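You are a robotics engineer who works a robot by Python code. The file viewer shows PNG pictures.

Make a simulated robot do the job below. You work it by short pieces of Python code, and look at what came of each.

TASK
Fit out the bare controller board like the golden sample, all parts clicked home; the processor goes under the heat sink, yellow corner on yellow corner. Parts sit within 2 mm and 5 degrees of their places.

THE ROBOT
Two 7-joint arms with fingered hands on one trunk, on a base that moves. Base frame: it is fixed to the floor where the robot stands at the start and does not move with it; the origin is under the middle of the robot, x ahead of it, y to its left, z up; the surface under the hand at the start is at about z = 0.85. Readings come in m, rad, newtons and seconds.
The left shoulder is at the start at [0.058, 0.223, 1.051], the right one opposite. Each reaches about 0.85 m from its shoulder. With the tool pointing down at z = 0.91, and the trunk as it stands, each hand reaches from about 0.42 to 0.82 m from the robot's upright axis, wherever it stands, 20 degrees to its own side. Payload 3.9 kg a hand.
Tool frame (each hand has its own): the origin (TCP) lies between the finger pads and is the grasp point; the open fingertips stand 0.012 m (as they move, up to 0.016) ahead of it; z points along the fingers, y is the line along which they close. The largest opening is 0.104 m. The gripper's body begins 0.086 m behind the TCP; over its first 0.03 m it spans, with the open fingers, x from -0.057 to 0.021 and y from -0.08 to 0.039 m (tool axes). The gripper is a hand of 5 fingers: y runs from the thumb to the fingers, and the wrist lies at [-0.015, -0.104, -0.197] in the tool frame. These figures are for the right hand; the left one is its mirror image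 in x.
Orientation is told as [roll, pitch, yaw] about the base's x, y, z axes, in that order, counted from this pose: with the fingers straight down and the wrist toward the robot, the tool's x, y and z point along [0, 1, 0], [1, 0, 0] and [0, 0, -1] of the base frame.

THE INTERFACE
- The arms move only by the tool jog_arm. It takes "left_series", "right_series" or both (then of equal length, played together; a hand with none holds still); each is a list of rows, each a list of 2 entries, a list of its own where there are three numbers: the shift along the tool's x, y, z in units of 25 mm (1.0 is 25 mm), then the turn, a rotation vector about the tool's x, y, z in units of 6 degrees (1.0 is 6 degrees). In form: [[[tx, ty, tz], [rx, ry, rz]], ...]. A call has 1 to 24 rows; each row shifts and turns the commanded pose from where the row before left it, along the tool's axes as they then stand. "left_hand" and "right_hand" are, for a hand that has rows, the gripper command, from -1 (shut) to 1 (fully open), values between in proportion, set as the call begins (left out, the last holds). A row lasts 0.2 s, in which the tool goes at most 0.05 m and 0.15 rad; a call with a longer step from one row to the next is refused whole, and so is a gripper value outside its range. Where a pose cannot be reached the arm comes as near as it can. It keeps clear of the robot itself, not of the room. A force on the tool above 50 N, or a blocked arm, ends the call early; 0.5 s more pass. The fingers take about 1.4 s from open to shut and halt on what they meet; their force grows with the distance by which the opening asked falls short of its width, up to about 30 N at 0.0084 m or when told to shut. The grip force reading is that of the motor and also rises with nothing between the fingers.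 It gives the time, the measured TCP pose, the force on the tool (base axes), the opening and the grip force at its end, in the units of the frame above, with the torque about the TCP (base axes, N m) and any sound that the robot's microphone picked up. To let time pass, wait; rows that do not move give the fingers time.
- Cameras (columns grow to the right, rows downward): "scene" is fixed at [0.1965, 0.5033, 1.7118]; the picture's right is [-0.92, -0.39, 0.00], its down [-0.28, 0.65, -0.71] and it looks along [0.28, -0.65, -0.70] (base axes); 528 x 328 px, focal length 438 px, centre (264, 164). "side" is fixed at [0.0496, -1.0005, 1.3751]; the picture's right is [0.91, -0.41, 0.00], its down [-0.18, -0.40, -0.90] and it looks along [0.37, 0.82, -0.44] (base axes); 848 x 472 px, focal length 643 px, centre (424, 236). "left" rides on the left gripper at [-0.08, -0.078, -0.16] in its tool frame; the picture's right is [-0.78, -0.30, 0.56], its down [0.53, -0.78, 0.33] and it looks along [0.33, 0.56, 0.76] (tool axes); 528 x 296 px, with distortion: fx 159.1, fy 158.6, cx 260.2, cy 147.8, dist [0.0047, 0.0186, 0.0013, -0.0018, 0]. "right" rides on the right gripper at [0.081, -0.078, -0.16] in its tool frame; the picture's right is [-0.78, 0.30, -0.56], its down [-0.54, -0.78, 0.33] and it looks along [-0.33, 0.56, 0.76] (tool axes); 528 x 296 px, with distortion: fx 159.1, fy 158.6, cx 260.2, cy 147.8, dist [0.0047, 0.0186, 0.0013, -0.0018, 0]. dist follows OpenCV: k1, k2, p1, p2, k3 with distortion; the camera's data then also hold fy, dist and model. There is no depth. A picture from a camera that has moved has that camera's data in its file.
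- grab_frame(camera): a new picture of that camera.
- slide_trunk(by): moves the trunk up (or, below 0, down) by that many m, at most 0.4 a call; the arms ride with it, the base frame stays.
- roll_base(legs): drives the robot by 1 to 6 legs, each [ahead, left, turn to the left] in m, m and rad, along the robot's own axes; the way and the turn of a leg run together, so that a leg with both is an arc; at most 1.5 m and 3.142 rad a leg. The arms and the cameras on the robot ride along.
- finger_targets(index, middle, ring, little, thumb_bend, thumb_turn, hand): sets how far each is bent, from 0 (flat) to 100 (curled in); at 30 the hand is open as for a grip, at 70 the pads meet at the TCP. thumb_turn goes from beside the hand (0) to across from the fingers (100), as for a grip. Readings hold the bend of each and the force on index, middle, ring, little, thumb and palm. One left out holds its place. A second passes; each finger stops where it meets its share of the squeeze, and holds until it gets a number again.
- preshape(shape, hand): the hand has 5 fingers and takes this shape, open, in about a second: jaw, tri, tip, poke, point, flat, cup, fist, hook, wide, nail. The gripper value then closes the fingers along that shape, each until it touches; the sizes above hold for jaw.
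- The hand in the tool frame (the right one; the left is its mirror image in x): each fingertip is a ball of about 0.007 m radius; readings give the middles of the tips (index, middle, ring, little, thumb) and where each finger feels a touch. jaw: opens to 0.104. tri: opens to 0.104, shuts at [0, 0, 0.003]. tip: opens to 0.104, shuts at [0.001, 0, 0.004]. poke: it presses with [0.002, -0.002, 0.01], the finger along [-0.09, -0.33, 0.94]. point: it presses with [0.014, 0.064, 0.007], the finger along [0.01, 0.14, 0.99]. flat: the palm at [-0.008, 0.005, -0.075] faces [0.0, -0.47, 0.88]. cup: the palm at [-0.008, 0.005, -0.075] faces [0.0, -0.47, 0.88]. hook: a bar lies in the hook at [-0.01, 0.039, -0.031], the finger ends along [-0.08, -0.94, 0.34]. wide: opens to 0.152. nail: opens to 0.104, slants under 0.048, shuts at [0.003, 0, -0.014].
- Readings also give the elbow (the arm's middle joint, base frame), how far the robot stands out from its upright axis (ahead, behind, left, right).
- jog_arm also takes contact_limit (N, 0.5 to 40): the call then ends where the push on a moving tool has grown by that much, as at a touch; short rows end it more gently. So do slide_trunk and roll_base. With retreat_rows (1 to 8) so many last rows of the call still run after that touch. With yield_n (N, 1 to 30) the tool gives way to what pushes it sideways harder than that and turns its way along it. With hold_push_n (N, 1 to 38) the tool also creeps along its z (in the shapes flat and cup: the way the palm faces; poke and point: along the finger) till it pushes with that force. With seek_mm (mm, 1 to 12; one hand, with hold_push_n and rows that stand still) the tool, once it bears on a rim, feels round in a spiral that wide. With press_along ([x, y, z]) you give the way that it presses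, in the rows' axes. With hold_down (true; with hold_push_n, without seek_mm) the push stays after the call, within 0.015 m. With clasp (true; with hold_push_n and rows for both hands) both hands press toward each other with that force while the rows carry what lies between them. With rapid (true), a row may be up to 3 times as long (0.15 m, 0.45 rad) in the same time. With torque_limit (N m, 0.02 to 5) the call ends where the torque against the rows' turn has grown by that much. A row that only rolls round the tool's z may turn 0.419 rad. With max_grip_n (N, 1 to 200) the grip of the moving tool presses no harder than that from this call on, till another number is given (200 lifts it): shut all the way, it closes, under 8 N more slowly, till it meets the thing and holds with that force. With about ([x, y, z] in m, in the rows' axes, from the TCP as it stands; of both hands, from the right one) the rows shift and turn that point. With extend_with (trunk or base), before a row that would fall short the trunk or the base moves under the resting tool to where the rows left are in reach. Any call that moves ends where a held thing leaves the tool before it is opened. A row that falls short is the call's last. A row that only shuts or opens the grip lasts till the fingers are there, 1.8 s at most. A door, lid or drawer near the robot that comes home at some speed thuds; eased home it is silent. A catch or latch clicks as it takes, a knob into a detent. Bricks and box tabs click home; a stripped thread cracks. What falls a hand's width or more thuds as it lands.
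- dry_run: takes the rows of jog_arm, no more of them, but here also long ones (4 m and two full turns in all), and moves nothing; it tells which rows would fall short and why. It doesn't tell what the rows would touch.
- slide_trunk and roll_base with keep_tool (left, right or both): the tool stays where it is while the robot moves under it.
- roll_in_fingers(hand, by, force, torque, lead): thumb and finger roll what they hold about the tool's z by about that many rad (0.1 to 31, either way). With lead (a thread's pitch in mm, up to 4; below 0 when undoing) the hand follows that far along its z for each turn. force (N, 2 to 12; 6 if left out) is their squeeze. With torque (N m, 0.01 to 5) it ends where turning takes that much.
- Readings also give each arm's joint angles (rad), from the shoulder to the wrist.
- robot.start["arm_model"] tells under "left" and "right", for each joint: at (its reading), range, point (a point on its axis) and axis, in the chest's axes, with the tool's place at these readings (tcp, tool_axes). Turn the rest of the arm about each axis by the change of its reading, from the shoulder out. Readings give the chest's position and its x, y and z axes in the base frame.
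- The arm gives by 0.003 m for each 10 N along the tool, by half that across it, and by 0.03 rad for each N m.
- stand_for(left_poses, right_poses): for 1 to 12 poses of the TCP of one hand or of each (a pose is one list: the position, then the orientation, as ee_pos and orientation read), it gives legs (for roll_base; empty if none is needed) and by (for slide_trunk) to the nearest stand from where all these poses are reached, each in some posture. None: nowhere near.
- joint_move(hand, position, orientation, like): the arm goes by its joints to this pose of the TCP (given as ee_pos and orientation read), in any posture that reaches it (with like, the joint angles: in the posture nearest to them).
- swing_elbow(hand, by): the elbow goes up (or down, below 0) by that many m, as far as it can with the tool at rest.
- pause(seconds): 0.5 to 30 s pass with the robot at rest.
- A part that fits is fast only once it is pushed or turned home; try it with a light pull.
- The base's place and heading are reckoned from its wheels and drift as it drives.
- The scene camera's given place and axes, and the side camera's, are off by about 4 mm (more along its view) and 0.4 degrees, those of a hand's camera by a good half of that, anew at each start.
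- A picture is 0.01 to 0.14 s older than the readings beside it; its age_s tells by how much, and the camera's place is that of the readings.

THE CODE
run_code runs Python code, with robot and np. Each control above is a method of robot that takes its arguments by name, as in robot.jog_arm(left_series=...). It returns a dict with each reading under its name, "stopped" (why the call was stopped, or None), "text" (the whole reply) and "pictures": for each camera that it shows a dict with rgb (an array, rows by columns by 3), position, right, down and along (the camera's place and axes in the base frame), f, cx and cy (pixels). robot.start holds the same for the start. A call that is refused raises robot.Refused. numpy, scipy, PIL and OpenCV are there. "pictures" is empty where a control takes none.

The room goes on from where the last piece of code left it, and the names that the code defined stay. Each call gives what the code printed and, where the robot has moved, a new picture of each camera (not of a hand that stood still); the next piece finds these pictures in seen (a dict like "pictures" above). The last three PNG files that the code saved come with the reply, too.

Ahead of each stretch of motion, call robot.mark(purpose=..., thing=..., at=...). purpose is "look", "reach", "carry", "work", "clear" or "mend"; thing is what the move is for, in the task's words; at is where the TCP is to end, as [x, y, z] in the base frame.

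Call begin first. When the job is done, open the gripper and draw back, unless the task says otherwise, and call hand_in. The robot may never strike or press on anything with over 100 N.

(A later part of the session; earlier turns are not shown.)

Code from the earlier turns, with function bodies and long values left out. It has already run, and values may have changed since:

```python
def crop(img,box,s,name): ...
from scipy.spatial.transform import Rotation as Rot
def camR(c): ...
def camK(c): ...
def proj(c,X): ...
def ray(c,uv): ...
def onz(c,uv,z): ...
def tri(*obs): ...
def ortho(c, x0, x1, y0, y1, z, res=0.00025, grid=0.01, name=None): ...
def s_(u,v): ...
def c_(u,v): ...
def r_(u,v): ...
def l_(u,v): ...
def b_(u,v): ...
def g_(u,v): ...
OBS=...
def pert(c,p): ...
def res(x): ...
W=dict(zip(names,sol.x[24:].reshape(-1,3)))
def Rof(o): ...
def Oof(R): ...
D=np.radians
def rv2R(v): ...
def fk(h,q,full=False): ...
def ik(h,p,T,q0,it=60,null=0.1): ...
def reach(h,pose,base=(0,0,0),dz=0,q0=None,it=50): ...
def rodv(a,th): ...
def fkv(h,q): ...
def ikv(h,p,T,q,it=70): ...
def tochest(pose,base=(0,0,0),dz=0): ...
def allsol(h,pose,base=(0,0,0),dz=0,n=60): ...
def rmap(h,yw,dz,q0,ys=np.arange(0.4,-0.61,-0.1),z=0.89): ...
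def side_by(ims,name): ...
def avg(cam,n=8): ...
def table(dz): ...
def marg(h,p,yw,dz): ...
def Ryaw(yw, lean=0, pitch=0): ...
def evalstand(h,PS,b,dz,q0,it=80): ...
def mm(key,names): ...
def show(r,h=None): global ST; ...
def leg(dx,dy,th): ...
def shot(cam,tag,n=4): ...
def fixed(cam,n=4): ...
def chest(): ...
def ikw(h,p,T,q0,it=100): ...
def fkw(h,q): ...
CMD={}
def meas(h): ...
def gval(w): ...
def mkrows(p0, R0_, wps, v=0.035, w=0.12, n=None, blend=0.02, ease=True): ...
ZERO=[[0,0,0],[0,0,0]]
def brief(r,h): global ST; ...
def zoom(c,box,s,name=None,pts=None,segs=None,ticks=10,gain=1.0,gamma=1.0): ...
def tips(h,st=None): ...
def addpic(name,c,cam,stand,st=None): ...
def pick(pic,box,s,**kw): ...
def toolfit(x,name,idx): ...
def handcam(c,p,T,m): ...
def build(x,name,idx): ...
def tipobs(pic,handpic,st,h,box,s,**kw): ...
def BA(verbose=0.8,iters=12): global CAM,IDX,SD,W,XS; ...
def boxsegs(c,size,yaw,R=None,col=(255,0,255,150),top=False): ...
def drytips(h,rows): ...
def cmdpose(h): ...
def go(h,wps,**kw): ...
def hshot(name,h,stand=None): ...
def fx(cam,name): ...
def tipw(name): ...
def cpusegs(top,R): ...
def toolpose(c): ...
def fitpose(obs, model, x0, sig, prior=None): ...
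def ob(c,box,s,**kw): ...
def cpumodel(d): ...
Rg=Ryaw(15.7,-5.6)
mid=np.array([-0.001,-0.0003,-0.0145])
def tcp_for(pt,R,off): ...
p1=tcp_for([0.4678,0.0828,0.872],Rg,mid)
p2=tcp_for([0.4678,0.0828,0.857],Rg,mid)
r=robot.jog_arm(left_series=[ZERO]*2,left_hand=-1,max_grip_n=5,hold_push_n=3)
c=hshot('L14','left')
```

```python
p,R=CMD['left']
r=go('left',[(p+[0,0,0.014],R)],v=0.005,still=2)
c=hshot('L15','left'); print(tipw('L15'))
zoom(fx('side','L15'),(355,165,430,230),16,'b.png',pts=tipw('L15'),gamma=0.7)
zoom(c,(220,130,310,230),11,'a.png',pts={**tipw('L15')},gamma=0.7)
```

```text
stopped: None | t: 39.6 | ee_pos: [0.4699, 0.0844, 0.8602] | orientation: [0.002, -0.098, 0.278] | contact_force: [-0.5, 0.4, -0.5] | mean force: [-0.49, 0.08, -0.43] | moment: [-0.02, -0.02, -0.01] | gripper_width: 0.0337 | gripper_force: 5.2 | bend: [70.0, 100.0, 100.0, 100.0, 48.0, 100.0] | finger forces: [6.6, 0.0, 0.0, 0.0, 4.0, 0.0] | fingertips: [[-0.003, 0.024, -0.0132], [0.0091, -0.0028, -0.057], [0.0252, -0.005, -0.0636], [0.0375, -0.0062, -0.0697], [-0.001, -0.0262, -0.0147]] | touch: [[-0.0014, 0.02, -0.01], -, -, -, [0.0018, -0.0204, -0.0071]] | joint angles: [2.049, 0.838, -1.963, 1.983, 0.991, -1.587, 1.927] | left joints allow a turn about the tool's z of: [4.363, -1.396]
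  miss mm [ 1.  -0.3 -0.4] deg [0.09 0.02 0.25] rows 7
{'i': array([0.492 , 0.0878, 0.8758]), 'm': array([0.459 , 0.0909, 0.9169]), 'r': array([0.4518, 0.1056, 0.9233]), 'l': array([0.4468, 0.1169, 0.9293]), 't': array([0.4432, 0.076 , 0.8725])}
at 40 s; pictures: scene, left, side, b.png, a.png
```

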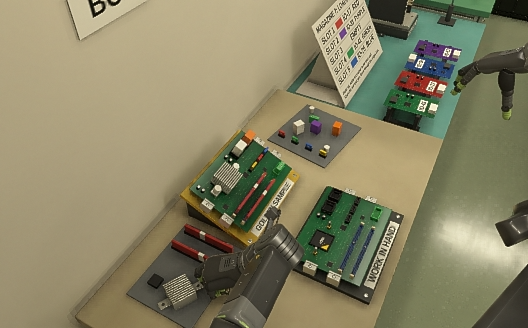

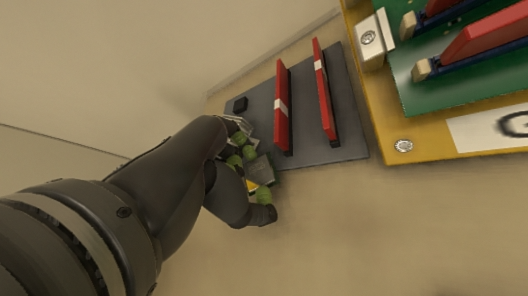

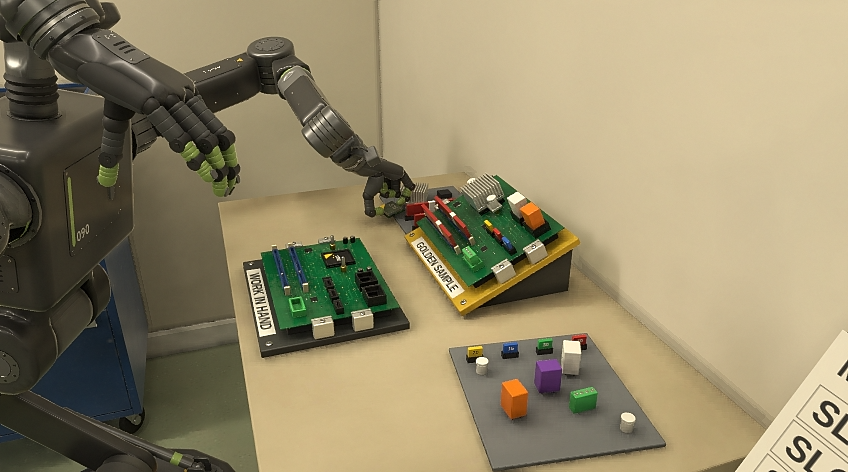

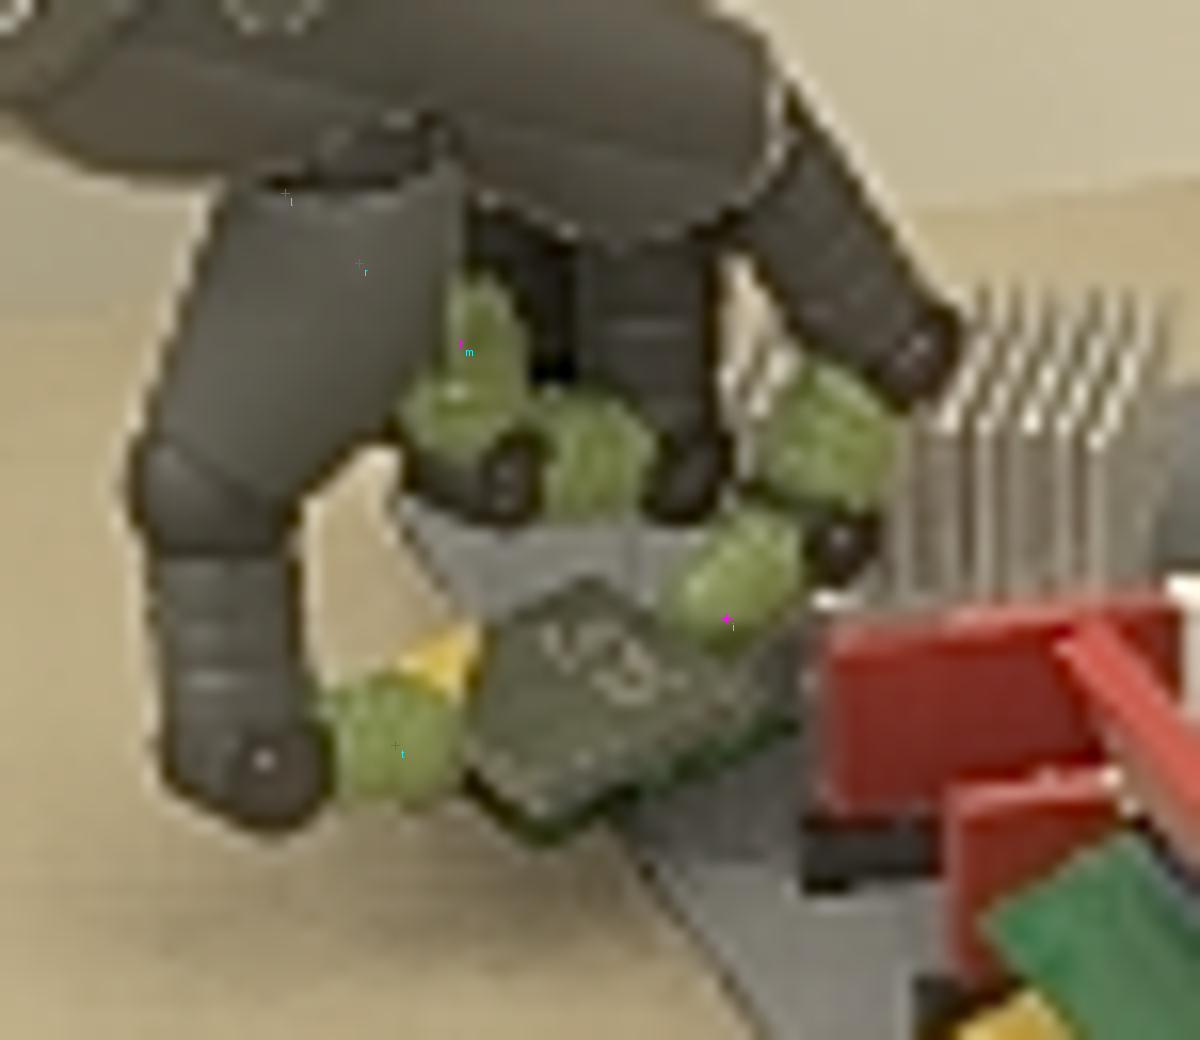

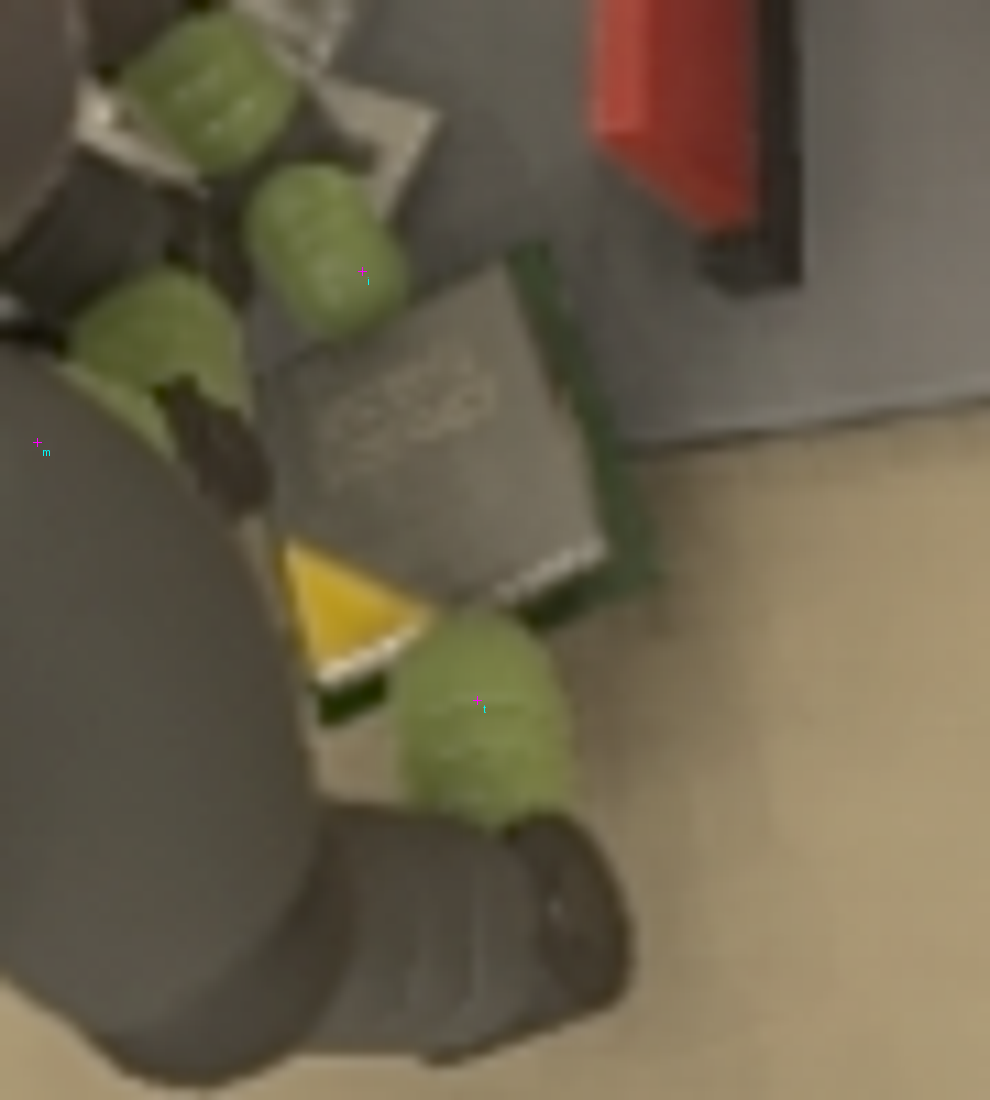

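```python
obs=ob(CAM['L15'],(220,130),11,lNL=(320,688),lNR=(606,550),lFR=(503,262),sFR=(548,240),sNR=(664,580),bNL=(326,728))+ob(CAM['side'],(355,165),16,lFL=(590,580),lNR=(545,812),bNR=(542,850),mFR=(803,722))
x=fitpose(obs,cpumodel,np.array([0.467,0.082,0.875,0.2,-0.1,0.27,0.0334,0.0398,0.0033,0.002]),np.array([1,1,1,1,1,1,0.0003,0.0003,0.0005,0.0003])); print(x)
Rc=rv2R(x[3:6]); print('rpy',np.degrees(Rot.from_matrix(Rc).as_euler('xyz')))
p,T=CAM['L15']['tool']; print('in tool',T.T@(x[:3]-p)); print(T.T@Rc)
def cpusegs(top,R): return boxsegs(top-R@[0,0,0.00165],[0.0334,0.0334,0.0033],0,R=R)+boxsegs(top-R@[0,0,0.0043],[0.0398,0.0398,0.002],0,R=R,col=(0,255,255,150))
sg=cpusegs(x[:3],Rc)
side_by([zoom(fx('side','L15'),(370,185,415,225),16,segs=sg,gamma=0.7),zoom(CAM['L15'],(230,140,290,205),11,segs=sg,gamma=0.7)],'a.png')
for t in ST['left_touch']: 
    if t is not None and len(t)==3: print('touch in cpu frame',Rc.T@(p+T@np.array(t)-x[:3]))
INH=(T.T@(x[:3]-p),T.T@Rc)
```

```text
res [[0.1, -0.5], [0.3, 0.1], [0.2, 0.2], [-1.3, -0.3], [-0.2, -0.5], [0.1, 0.2], [0.2, -0.1], [-0.4, -0.7], [-0.4, 0.5], [-0.5, 0.2]]
sd [ 0.5  0.7  0.9 24.6 24.4 13.   0.3  0.3  0.4  0.4]
[ 0.4685  0.0831  0.8726  0.1631 -0.126   0.2439  0.0335  0.0399  0.0034  0.0018]
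rpy [ 8.4318 -8.2574 13.4136]
in tool [-0.0011 -0.0001 -0.0123]
[[-0.0426  0.9895 -0.1383]
 [ 0.9979  0.0355 -0.0535]
 [-0.048  -0.1403 -0.9889]]
touch in cpu frame [ 0.02    0.0001 -0.0033]
touch in cpu frame [-0.0206  0.0014 -0.0044]
at 40 s; pictures: a.png
```

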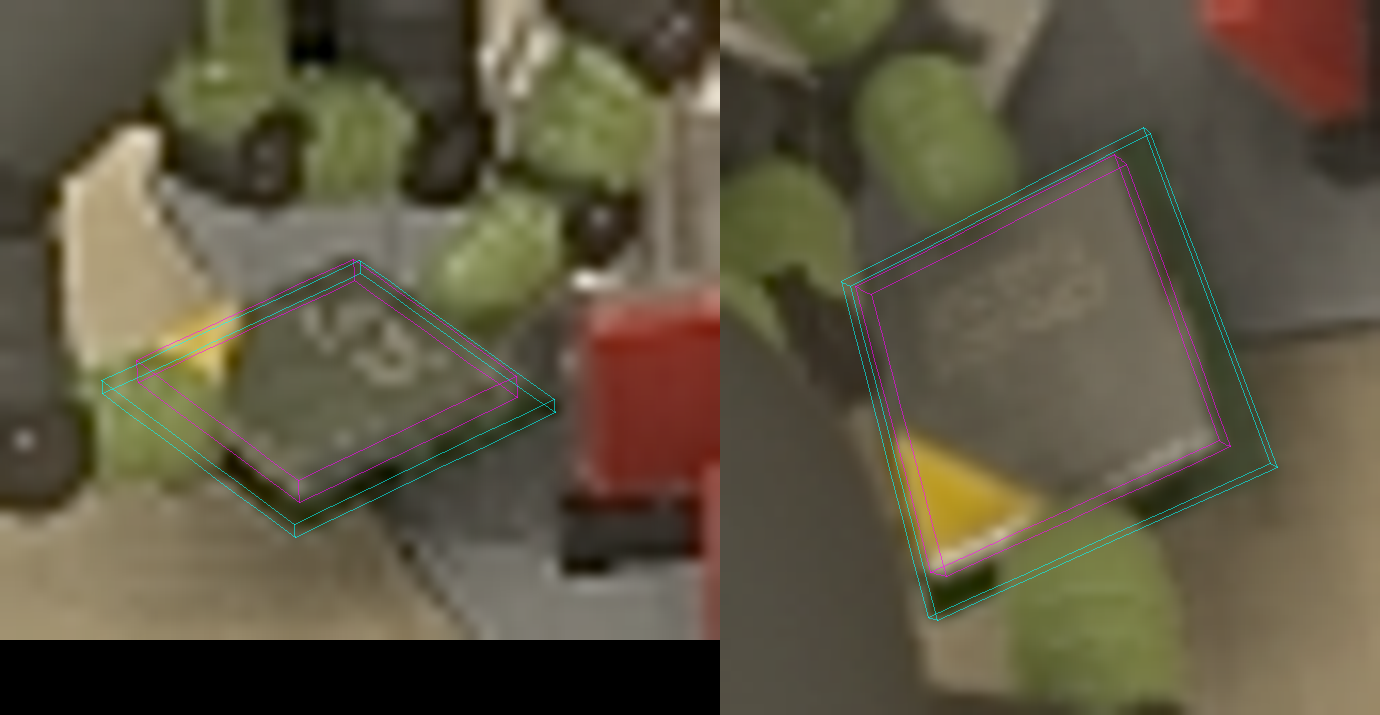

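```python
BY=-5.45
SOCK=(W['studL']+W['studR'])/2; print(SOCK,W['studL']-W['studR'])
def toolfor(top,Rp,inh):
    T=Rp@inh[1].T; return np.array(top)-T@inh[0],T
Rb=rv2R([0,0,D(BY)])
pa,Ta=toolfor([0.452,0.060,0.878],rv2R([0,0,D(10)])@rv2R([D(6),D(-6),0]),INH)
pb,Tb=toolfor([0.405,0.010,0.922],Rb,INH)
pc,Tc=toolfor([SOCK[0]+0.002,SOCK[1]+0.002,0.925],Rb,INH)
pd,Td=toolfor([SOCK[0],SOCK[1],0.905],Rb,INH)
robot.mark(purpose='carry',thing='processor',at=pd.tolist())
r=go('left',[(pa,Ta),(pb,Tb),(pc,Tc),(pd,Td)],v=0.0135,w=0.06,blend=0.012)
c=hshot('L16','left')
p,T=c['tool']; sg=cpusegs(p+T@INH[0],T@INH[1])
zoom(c,(215,90,395,270),7,'a.png',pts={**W},segs=sg,gamma=0.7)
zoom(fx('side','L16'),(300,220,380,285),16,'b.png',pts={**W},segs=sg,gamma=0.7)
```

```text
[ 0.3015 -0.1011  0.9088] [ 0.0084  0.0812 -0.0005]
stopped: None | t: 44.6 | ee_pos: [0.3018, -0.1022, 0.8942] | orientation: [-0.14, 0.056, -0.061] | contact_force: [-0.4, -0.1, 0.2] | moment: [0.02, 0.0, 0.05] | gripper_width: 0.0333 | gripper_force: 5.0 | bend: [69.0, 100.0, 100.0, 100.0, 48.0, 100.0] | finger forces: [8.5, 0.1, 0.1, 0.1, 3.9, 0.0] | fingertips: [[-0.003, 0.024, -0.0132], [0.0091, -0.0028, -0.057], [0.0252, -0.005, -0.0636], [0.0375, -0.0062, -0.0697], [-0.0023, -0.0252, -0.0153]] | touch: [[-0.0015, 0.0201, -0.009], -, -, -, [0.0016, -0.0199, -0.0068]] | joint angles: [2.059, 0.396, -1.766, 2.023, 1.225, -1.545, 2.112] | left joints allow a turn about the tool's z of: [4.538, -1.92]
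  miss mm [ 0.9 -0.6  1.5] deg [-0.05  0.15 -0.08] rows 23
at 45 s; pictures: scene, left, side, a.png, b.png
```

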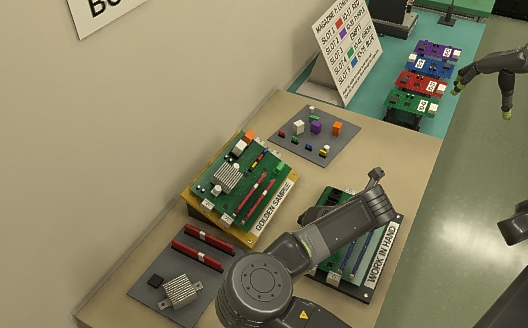

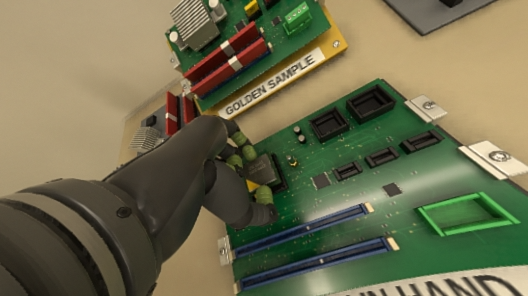

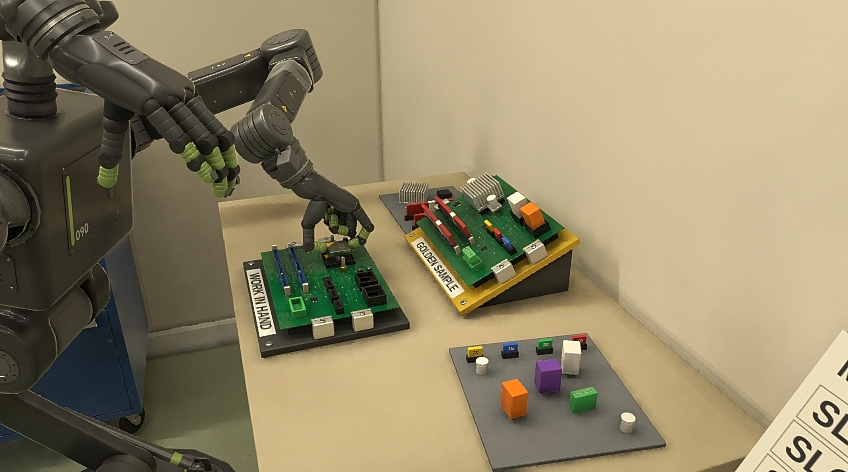

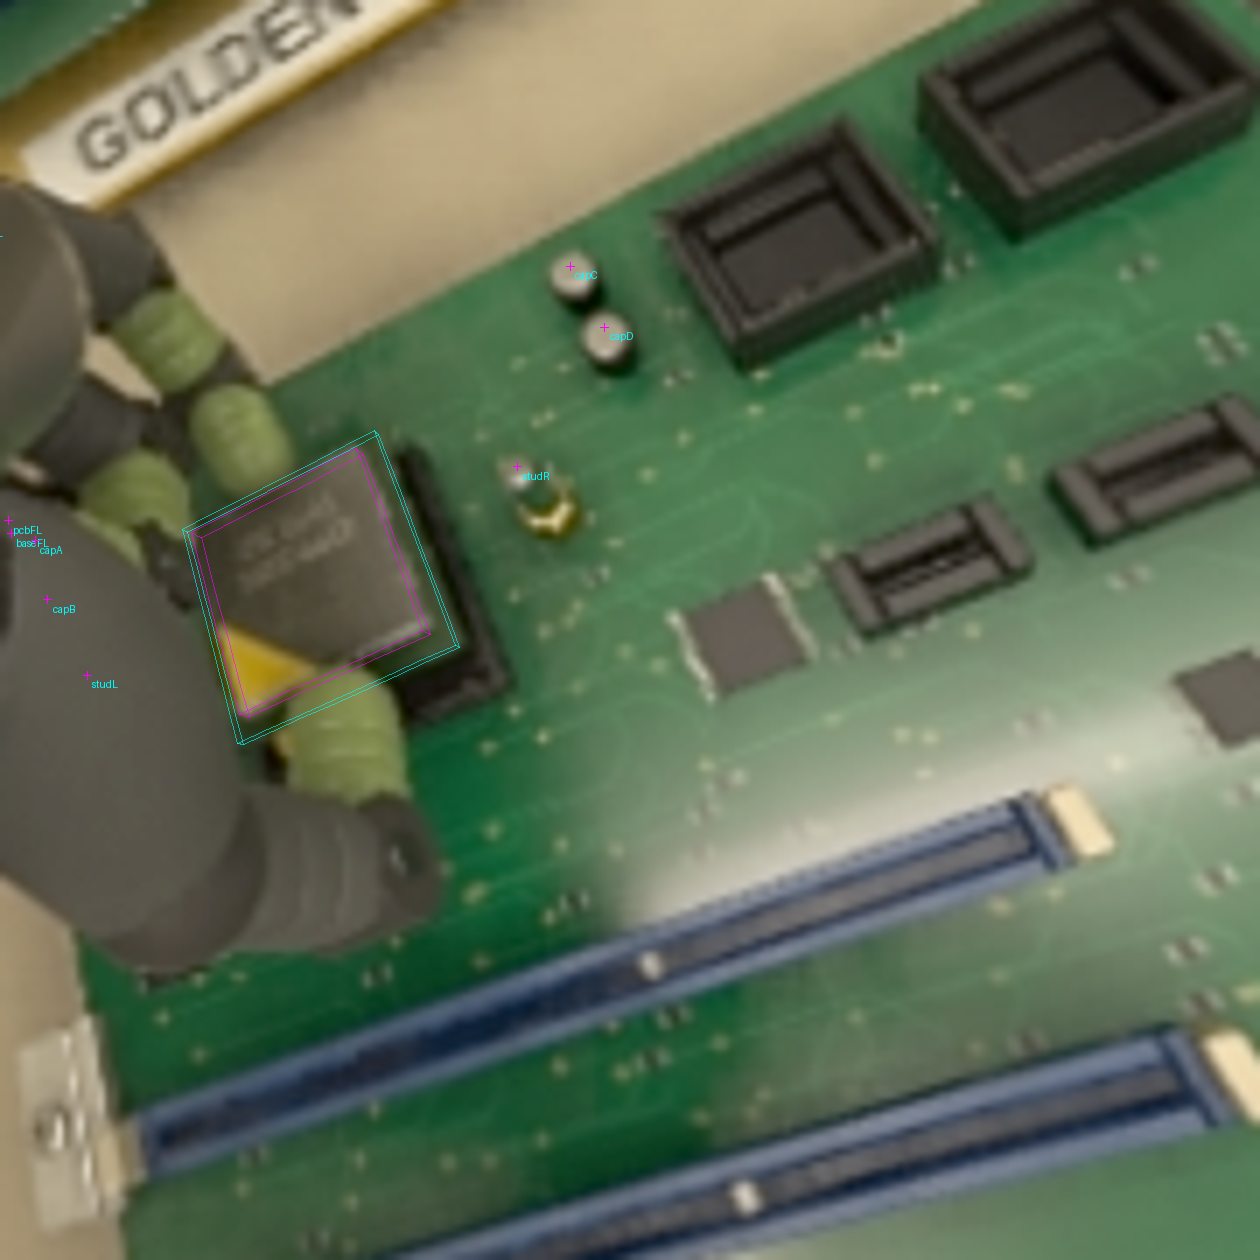

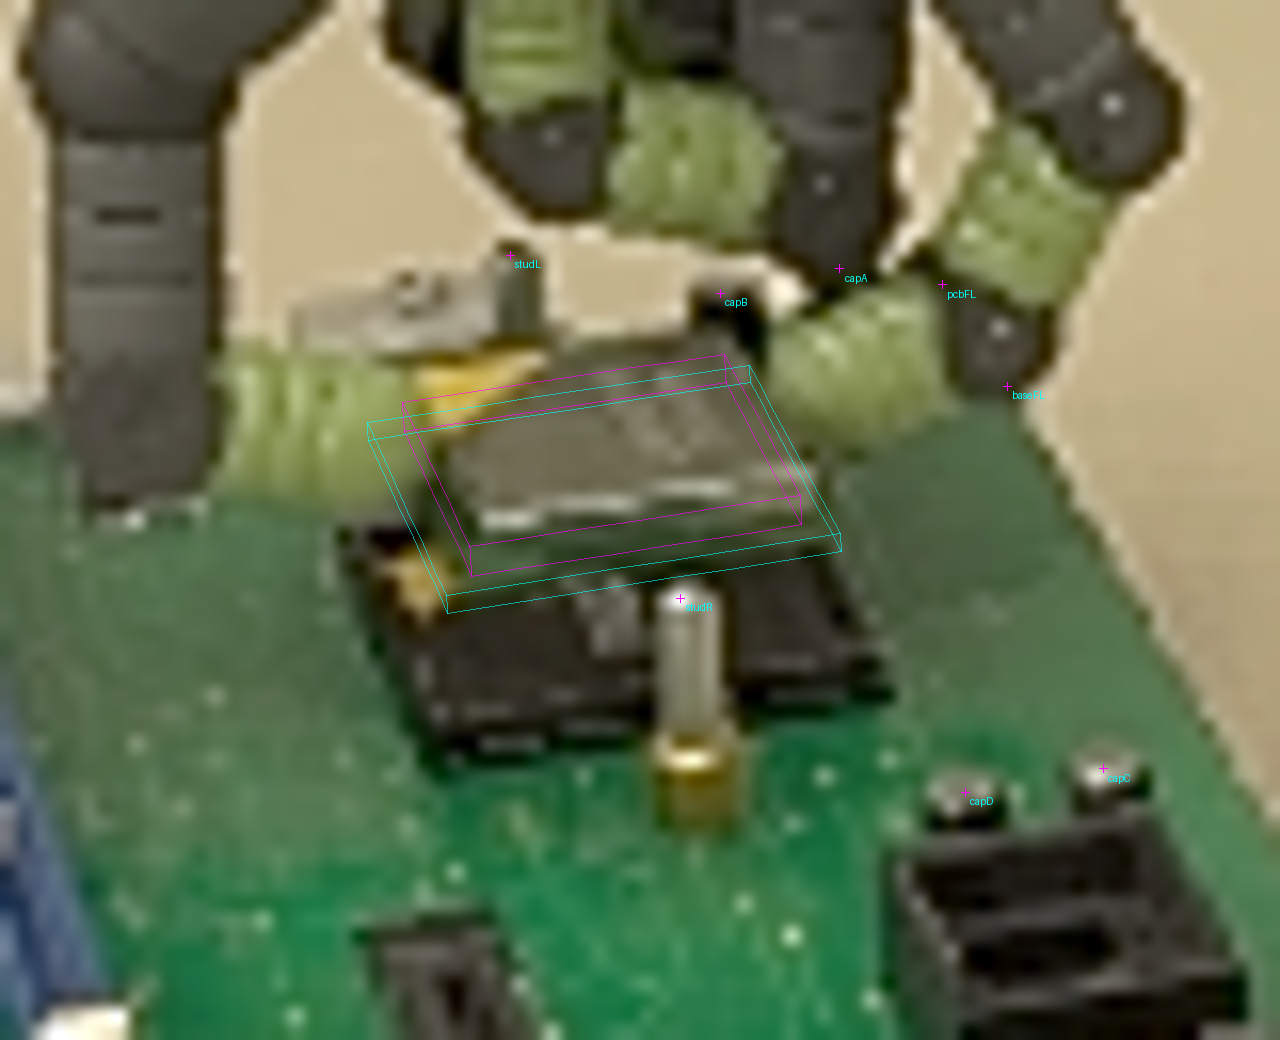

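```python
c=CAM['L16']
zoom(c,(330,0,528,296),5,'a.png',pts=W,gamma=0.7)
zoom(c,(215,170,405,296),8,'b.png',gamma=0.7)
zoom(CAM['right'],(0,130,190,296),8,'c.png',gamma=0.6)
```

```text
at 45 s; pictures: a.png, b.png, c.png
```

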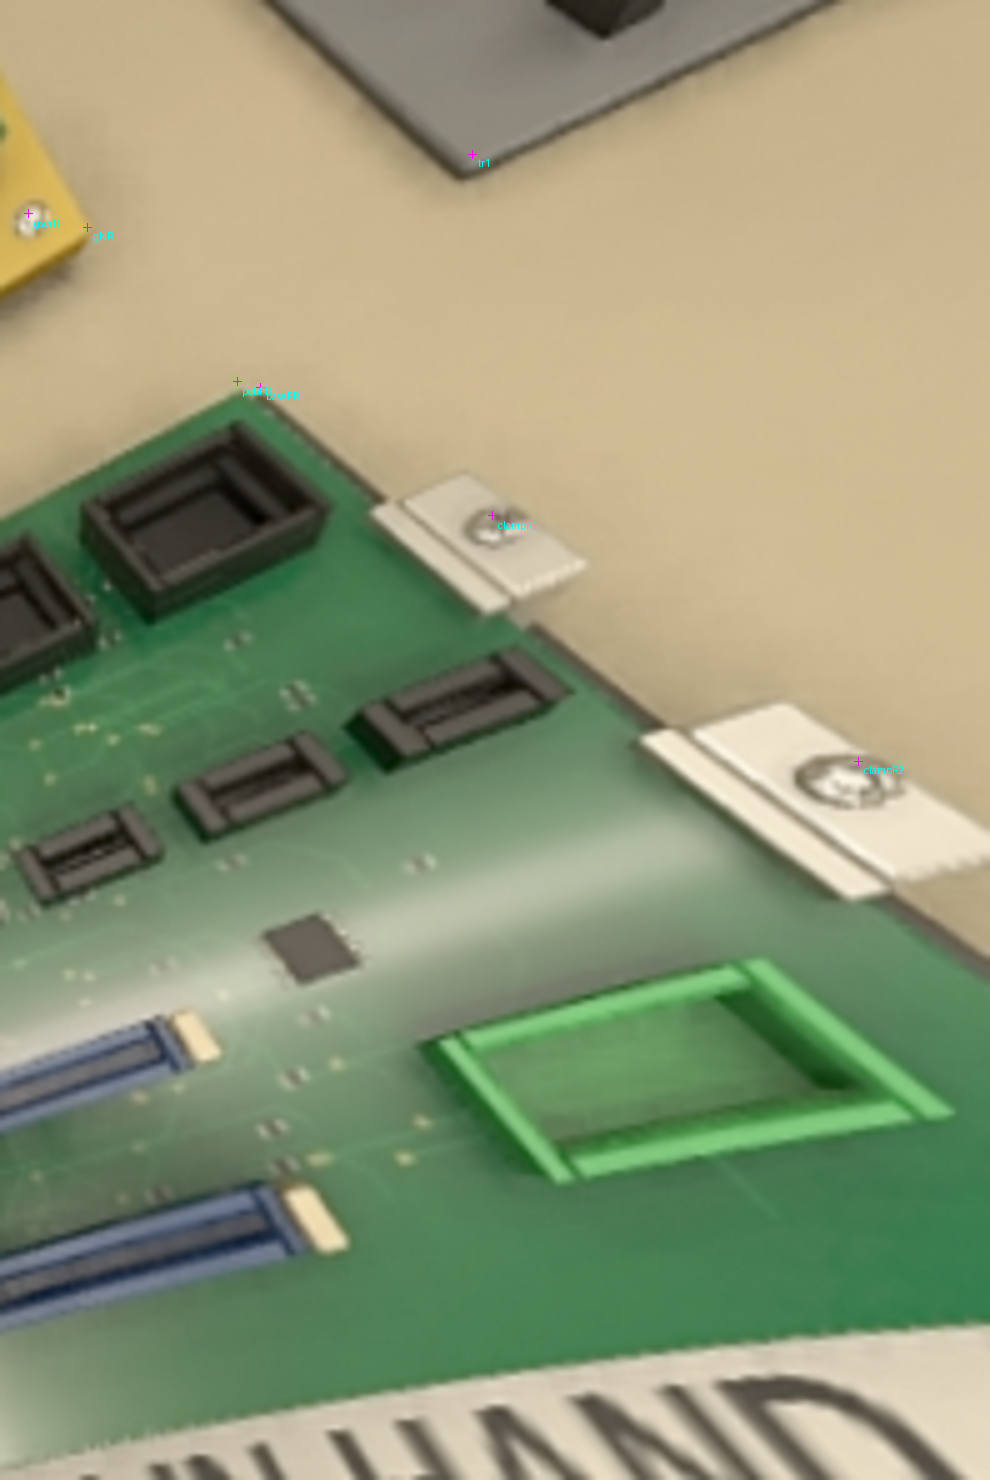

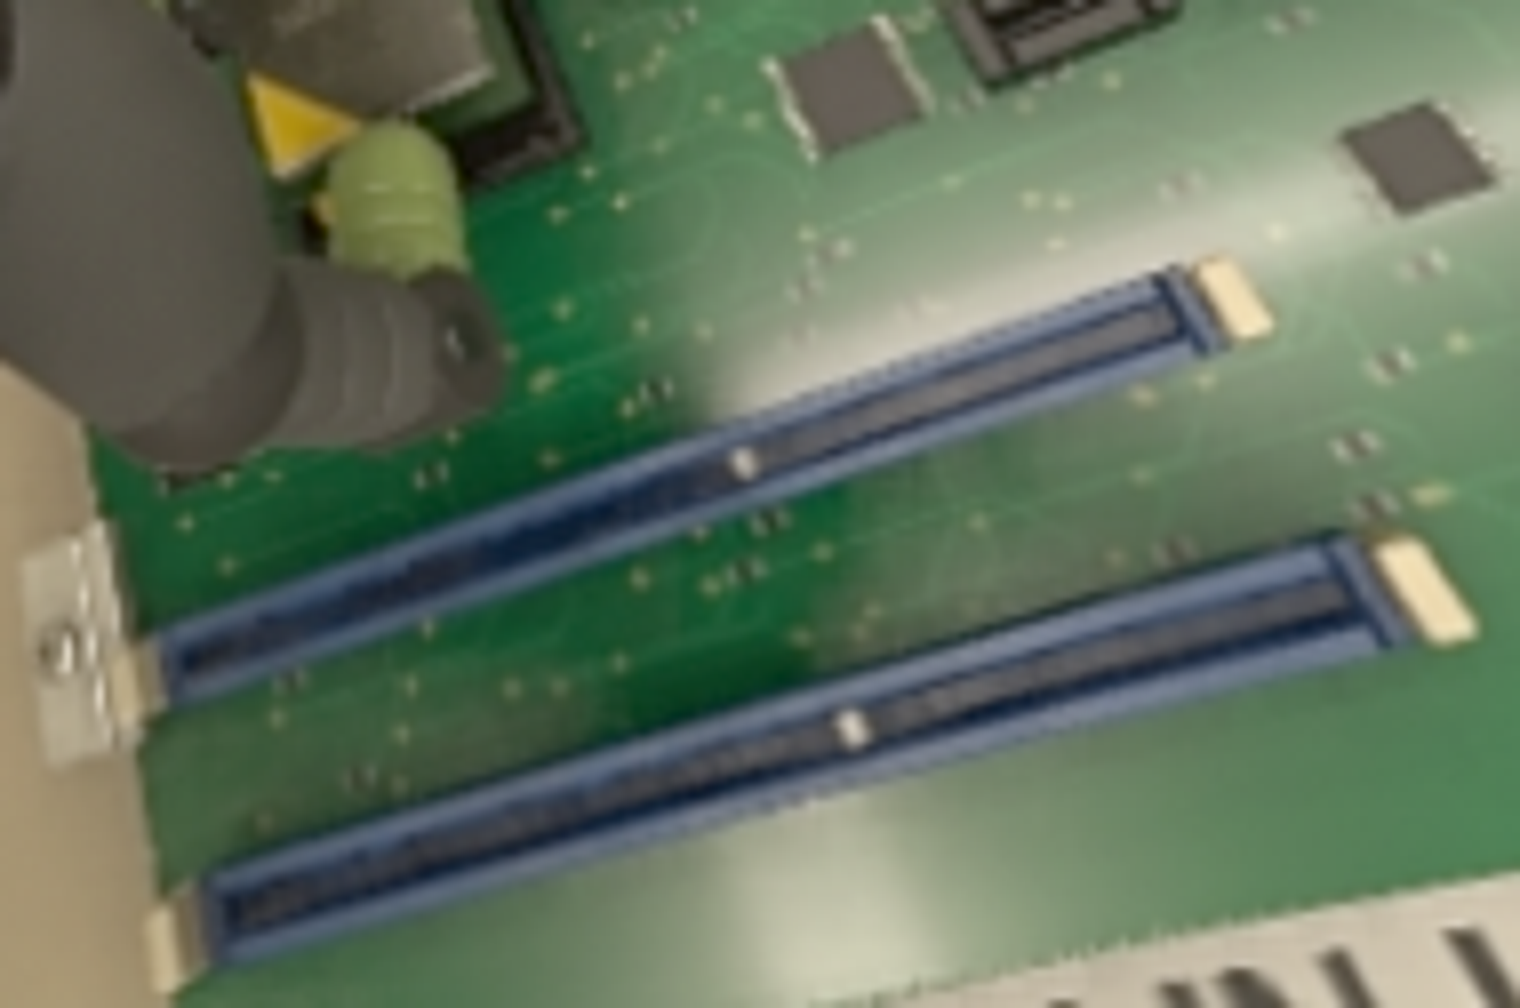

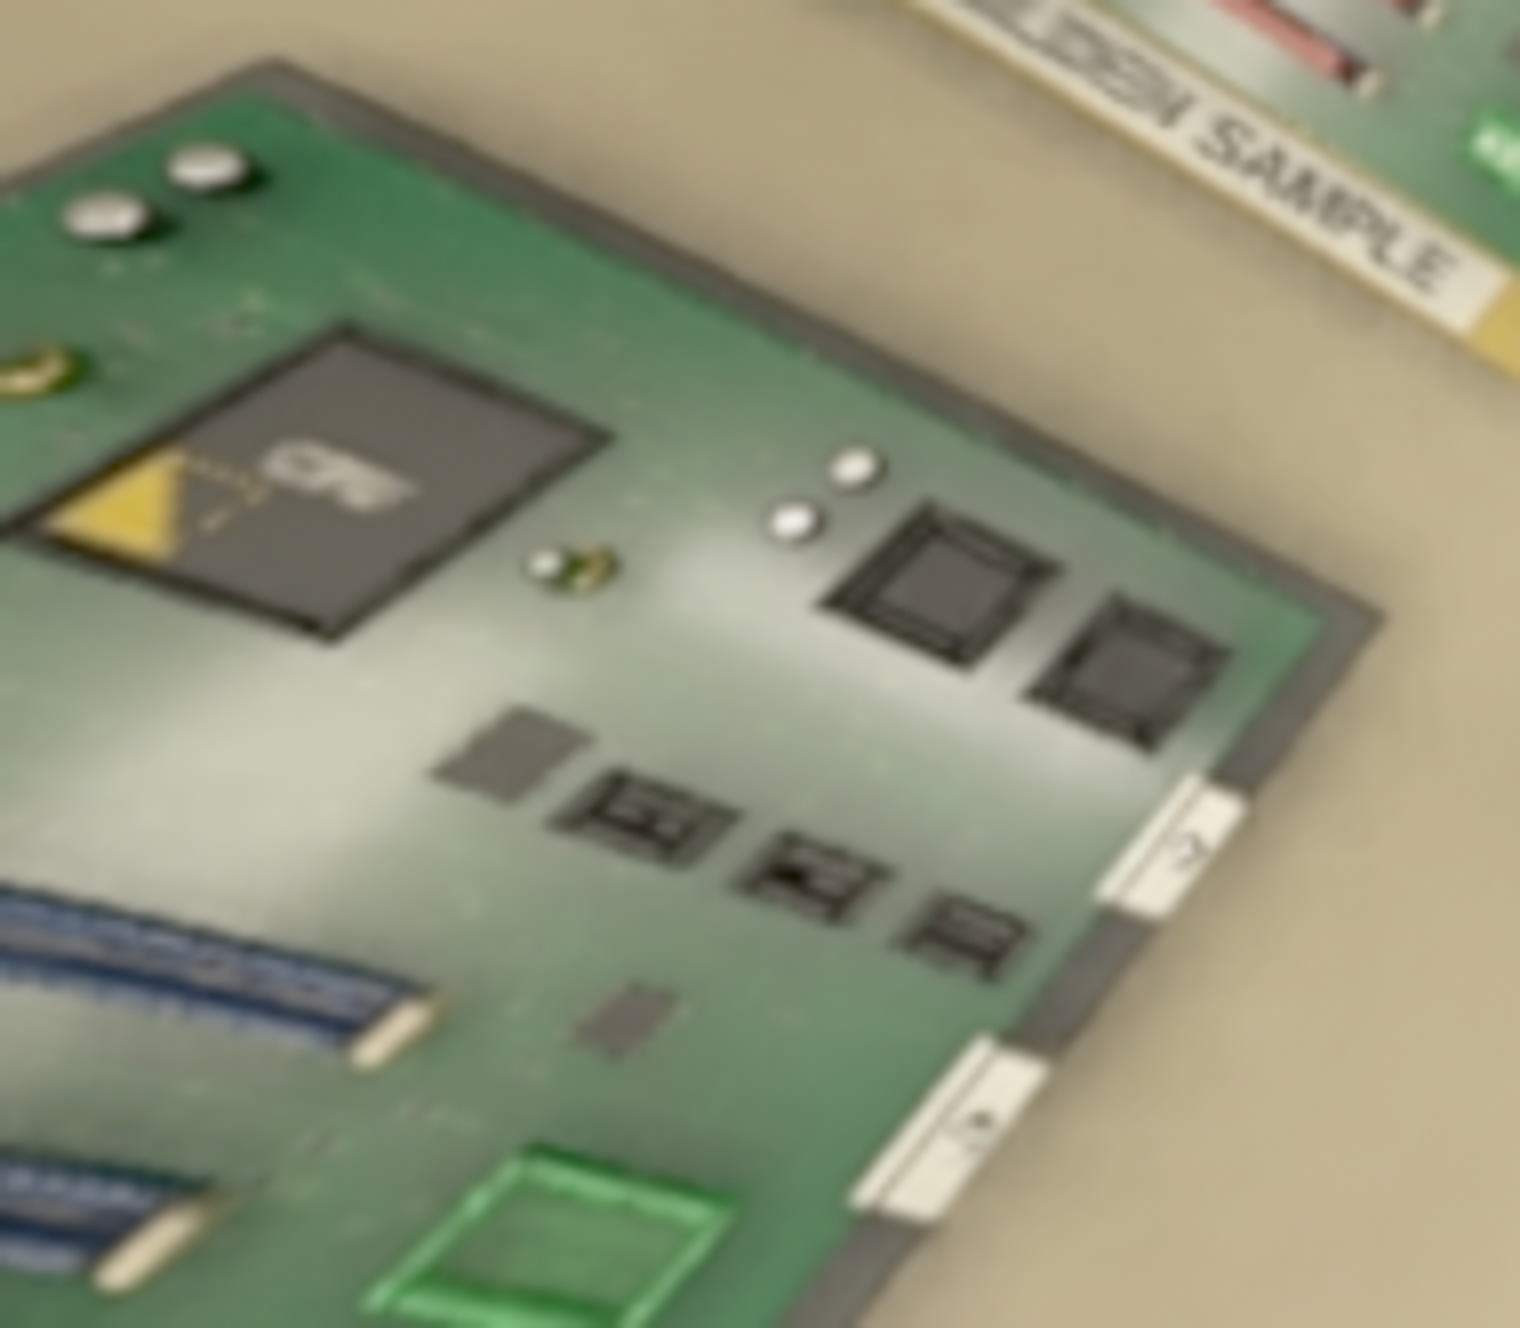

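```python
pick('L16',(330,0),5,pcbFR=(247,389),tr1=(467,170),gscrR=(31,219),gNR=(87,236),clampR1=(497,526),clampR2=(851,781),r2FL=(80,503),r2FR=(236,420),r2NR=(334,506),r2NL=(152,593),f3FL=(360,710),f3FR=(520,648),f3NR=(576,690),f3NL=(402,762),f2FL=(178,790),f2FR=(308,730),f2NR=(350,775),f2NL=(210,835),f1FL=(18,848),f1FR=(130,803),f1NR=(164,852),f1NL=(48,903),pFL=(437,1040),pFR=(763,959),pNR=(956,1110),pNL=(557,1184))
pick('L16',(215,90),7,capC=(574,273),capD=(606,337),studR=(514,470),r1FL=(659,214),r1FR=(841,117),r1NR=(944,240),r1NL=(745,348),skFR=(415,443),skNR=(517,688))
pick('L16',(215,170),8,postFR=(1235,297),postNR=(1425,588),postFL=(125,690),postNL=(168,950),keyF=(743,463),keyN=(850,728),chip2=(848,90),chip3=(1417,156))
pick('right',(0,130),8,skFL=(344,318),skFR=(620,436),skNR=(331,647),r1FL=(926,498),r1FR=(1064,568),r1NR=(969,675),r1NL=(812,603),r2FL=(1116,590),r2FR=(1234,653),r2NR=(1153,755),r2NL=(1018,696),f1FL=(615,765),f1FR=(744,808),f1NR=(688,872),f1NL=(546,828),f2FL=(784,825),f2FR=(895,872),f2NR=(847,930),f2NL=(726,884),f3FL=(940,885),f3FR=(1038,927),f3NR=(998,983),f3NL=(890,940),chip2=(511,753),chip3=(628,1019),postFR=(395,1032),postNR=(155,1247),pFL=(522,1155),pFR=(737,1208),pNL=(360,1305),studR=(547,565),capA=(206,166),capB=(105,215),capC=(855,467),capD=(791,521))
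pick('side',(255,225),10,postNL=(192,207),postFL=(355,188),postNR=(320,622),postFR=(503,588),keyN=(270,485),keyF=(445,467),pNL=(335,738),pFL=(460,716),pFR=(512,843),pNR=(376,864),r1NL=(1003,480),r1FL=(1165,457),r1FR=(1228,560),r1NR=(1055,588),r2NL=(1075,618),r2FL=(1245,590),r2FR=(1315,702),r2NR=(1135,728),chip3=(587,738),chip1=(535,250),f3NR=(815,845),f3FR=(888,833))
pick('side',(300,220),16,skNL=(337,528),skFL=(782,463),skFR=(890,660),skNR=(425,730),studL=(514,252),studR=(688,592))
pick('L1',(200,30),5,postFR=(926,947),postNR=(1004,1006),postFL=(703,1189),postNL=(763,1260),keyF=(837,1044),keyN=(905,1105),pFL=(1010,912),pFR=(1078,851),pNR=(1138,890),pNL=(1066,955),skFR=(656,890),skNR=(738,963),skNL=(674,1032),skFL=(596,955),chip2=(801,920),chip3=(950,888),chip1=(669,1107))
pick('L2',(240,0),5,skFL=(1106,1100),skFR=(1405,1042))
for k,p in(('baseNL','scene'),('pcbNR','L1'),('pcbFR','scene'),('clampR1','scene')): OBS[k].pop(p,None)
PRIOR=[lambda X:np.array([(X[k][2]-0.855)/0.001 for k in('tlNR','tlFL')])]
BA(0.9)
def tob(p): return np.round((rv2R([0,0,-D(BY)])@(np.array(p)-[SOCK[0],SOCK[1],0]))*1000,1)
SOCK=(W['studL']+W['studR'])/2; print(SOCK)
for k in W:
    if k.startswith(('sk','stud','post','key','pcb','r1','r2','f1','f2','f3','pF','pN','chip','cap')): print(k,tob(W[k]),end='; ')
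```

```text
side [-12.2   0.5  -0.1   2.3   1.4  -9.6] +- [1.8 1.8 1.2 1.6 1.7 1.6]
scene [ -1.    3.1   6.2  -6.3  -1.7 -13.3] +- [2.1 1.5 1.6 1.6 2.  1.6]
left [ 0.1 -1.8  0.4  3.2  1.8 -1.1] +- [0.5 0.4 0.4 1.3 1.3 1.6]
right [ 0.4  0.4  0.  -2.6 -2.3 -0.2] +- [1.8 1.8 2.5 3.6 3.6 5. ]
st0 [ -2.7   1.6 -11.5] +- [0.8 1.  1.6]
L1 [ 0.7 -1.1  0.1 -0.7 -0.9  0.2]
L2 [-0.1  0.6 -0.4  0.5  0.3  0.6]
L3 [-0.1  0.4  0.4  0.2 -0.1 -0.6]
L4 [-0.7  0.5  0.1  0.1  0.2 -0.4]
L9 [-0.  -0.1  0.   0.1 -0.   0. ]
L16 [ 0.6 -0.4  0.3 -1.1  0.2  0.4]
  off gFL scene [ 0.4 -0.9]
  off gpcbNL right [-0.2  1. ]
  off cpuFL L3 [-1.2  0.2]
  off r1NL L16 [-1.6 -1. ]
  off skNR L16 [-0.1 -0.9]
tips [[0.9, -0.2], [-0.1, 0.6], [-1.0, 0.7], [0.3, 0.1], [-0.1, 0.1], [-0.3, -0.1], [0.4, -0.7], [0.8, -0.2], [-0.1, 0.2], [0.2, 0.3], [-0.3, 0.0], [-0.5, 0.1]]
rms px 0.2644625694815989
[ 0.3012 -0.1006  0.9083]
pcbFL [ 52.2  68.7 882.9]; pcbFR [  51.9 -171.1  882.3]; pcbNR [-117.8 -166.3  881.5]; pcbNL [-115.7   70.3  881.6]; studR [ -0.1 -40.7 908.5]; capA [ 38.1  56.1 892.8]; capB [ 25.1  56.4 892.1]; capC [ 35.4 -62.4 893.5]; capD [ 21.4 -62.2 893.5]; studL [  0.1  40.7 908.1]; r2FL [  35.5 -123.5  898.1]; r2FR [  35.8 -156.2  897.6]; r2NR [   8.7 -156.5  898.3]; r2NL [   9.  -123.   897.8]; f3FL [ -27.3 -138.7  891. ]; f3FR [ -28.2 -161.9  892.4]; f3NR [ -38.  -162.   892.9]; f3NL [ -38.1 -138.2  890.1]; f2FL [ -27.6 -106.6  889.6]; f2FR [ -27.5 -129.5  892.9]; f2NR [ -37.7 -129.4  893.6]; f2NL [ -37.9 -105.9  891.5]; f1FL [-26.7 -75.1 893.6]; f1FR [-26.5 -97.9 890.5]; f1NR [-37.5 -98.1 890.2]; f1NL [-38.3 -74.8 892. ]; pFL [ -78.1 -113.5  893.6]; pFR [ -78.6 -149.9  894.2]; pNR [ -96.9 -149.8  894.7]; pNL [ -97.3 -112.8  894.1]; r1FL [ 35.3 -79.2 897.8]; r1FR [  35.9 -111.3  896.8]; r1NR [   8.8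 -112.1  897. ]; r1NL [  8.6 -79.  897.8]; skFR [ 23.4 -23.5 887. ]; skNR [-23.9 -24.6 888.8]; postFR [-67.5 -84.1 896.9]; postNR [-94.4 -84.1 896.4]; postFL [-67.1  61.4 895. ]; postNL [-94.   60.7 896.1]; keyF [-67.2 -26.6 887.4]; keyN [-94.1 -26.7 889.3]; chip2 [-30.5 -58.7 884.7]; chip3 [ -60.6 -109.8  884.6]; skFL [ 23.8  23.7 886.5]; chip1 [-39.5  49.8 883.8]; skNL [-23.1  21.5 889.1];
at 45 s; pictures: none, as the robot has not moved
```

```python
zoom(CAM['L16'],(235,145,295,205),18,'a.png',gamma=0.5)
zoom(fx('side','L16'),(316,235,361,272),26,'b.png',gamma=0.6)
```

```text
at 45 s; pictures: a.png, b.png
```

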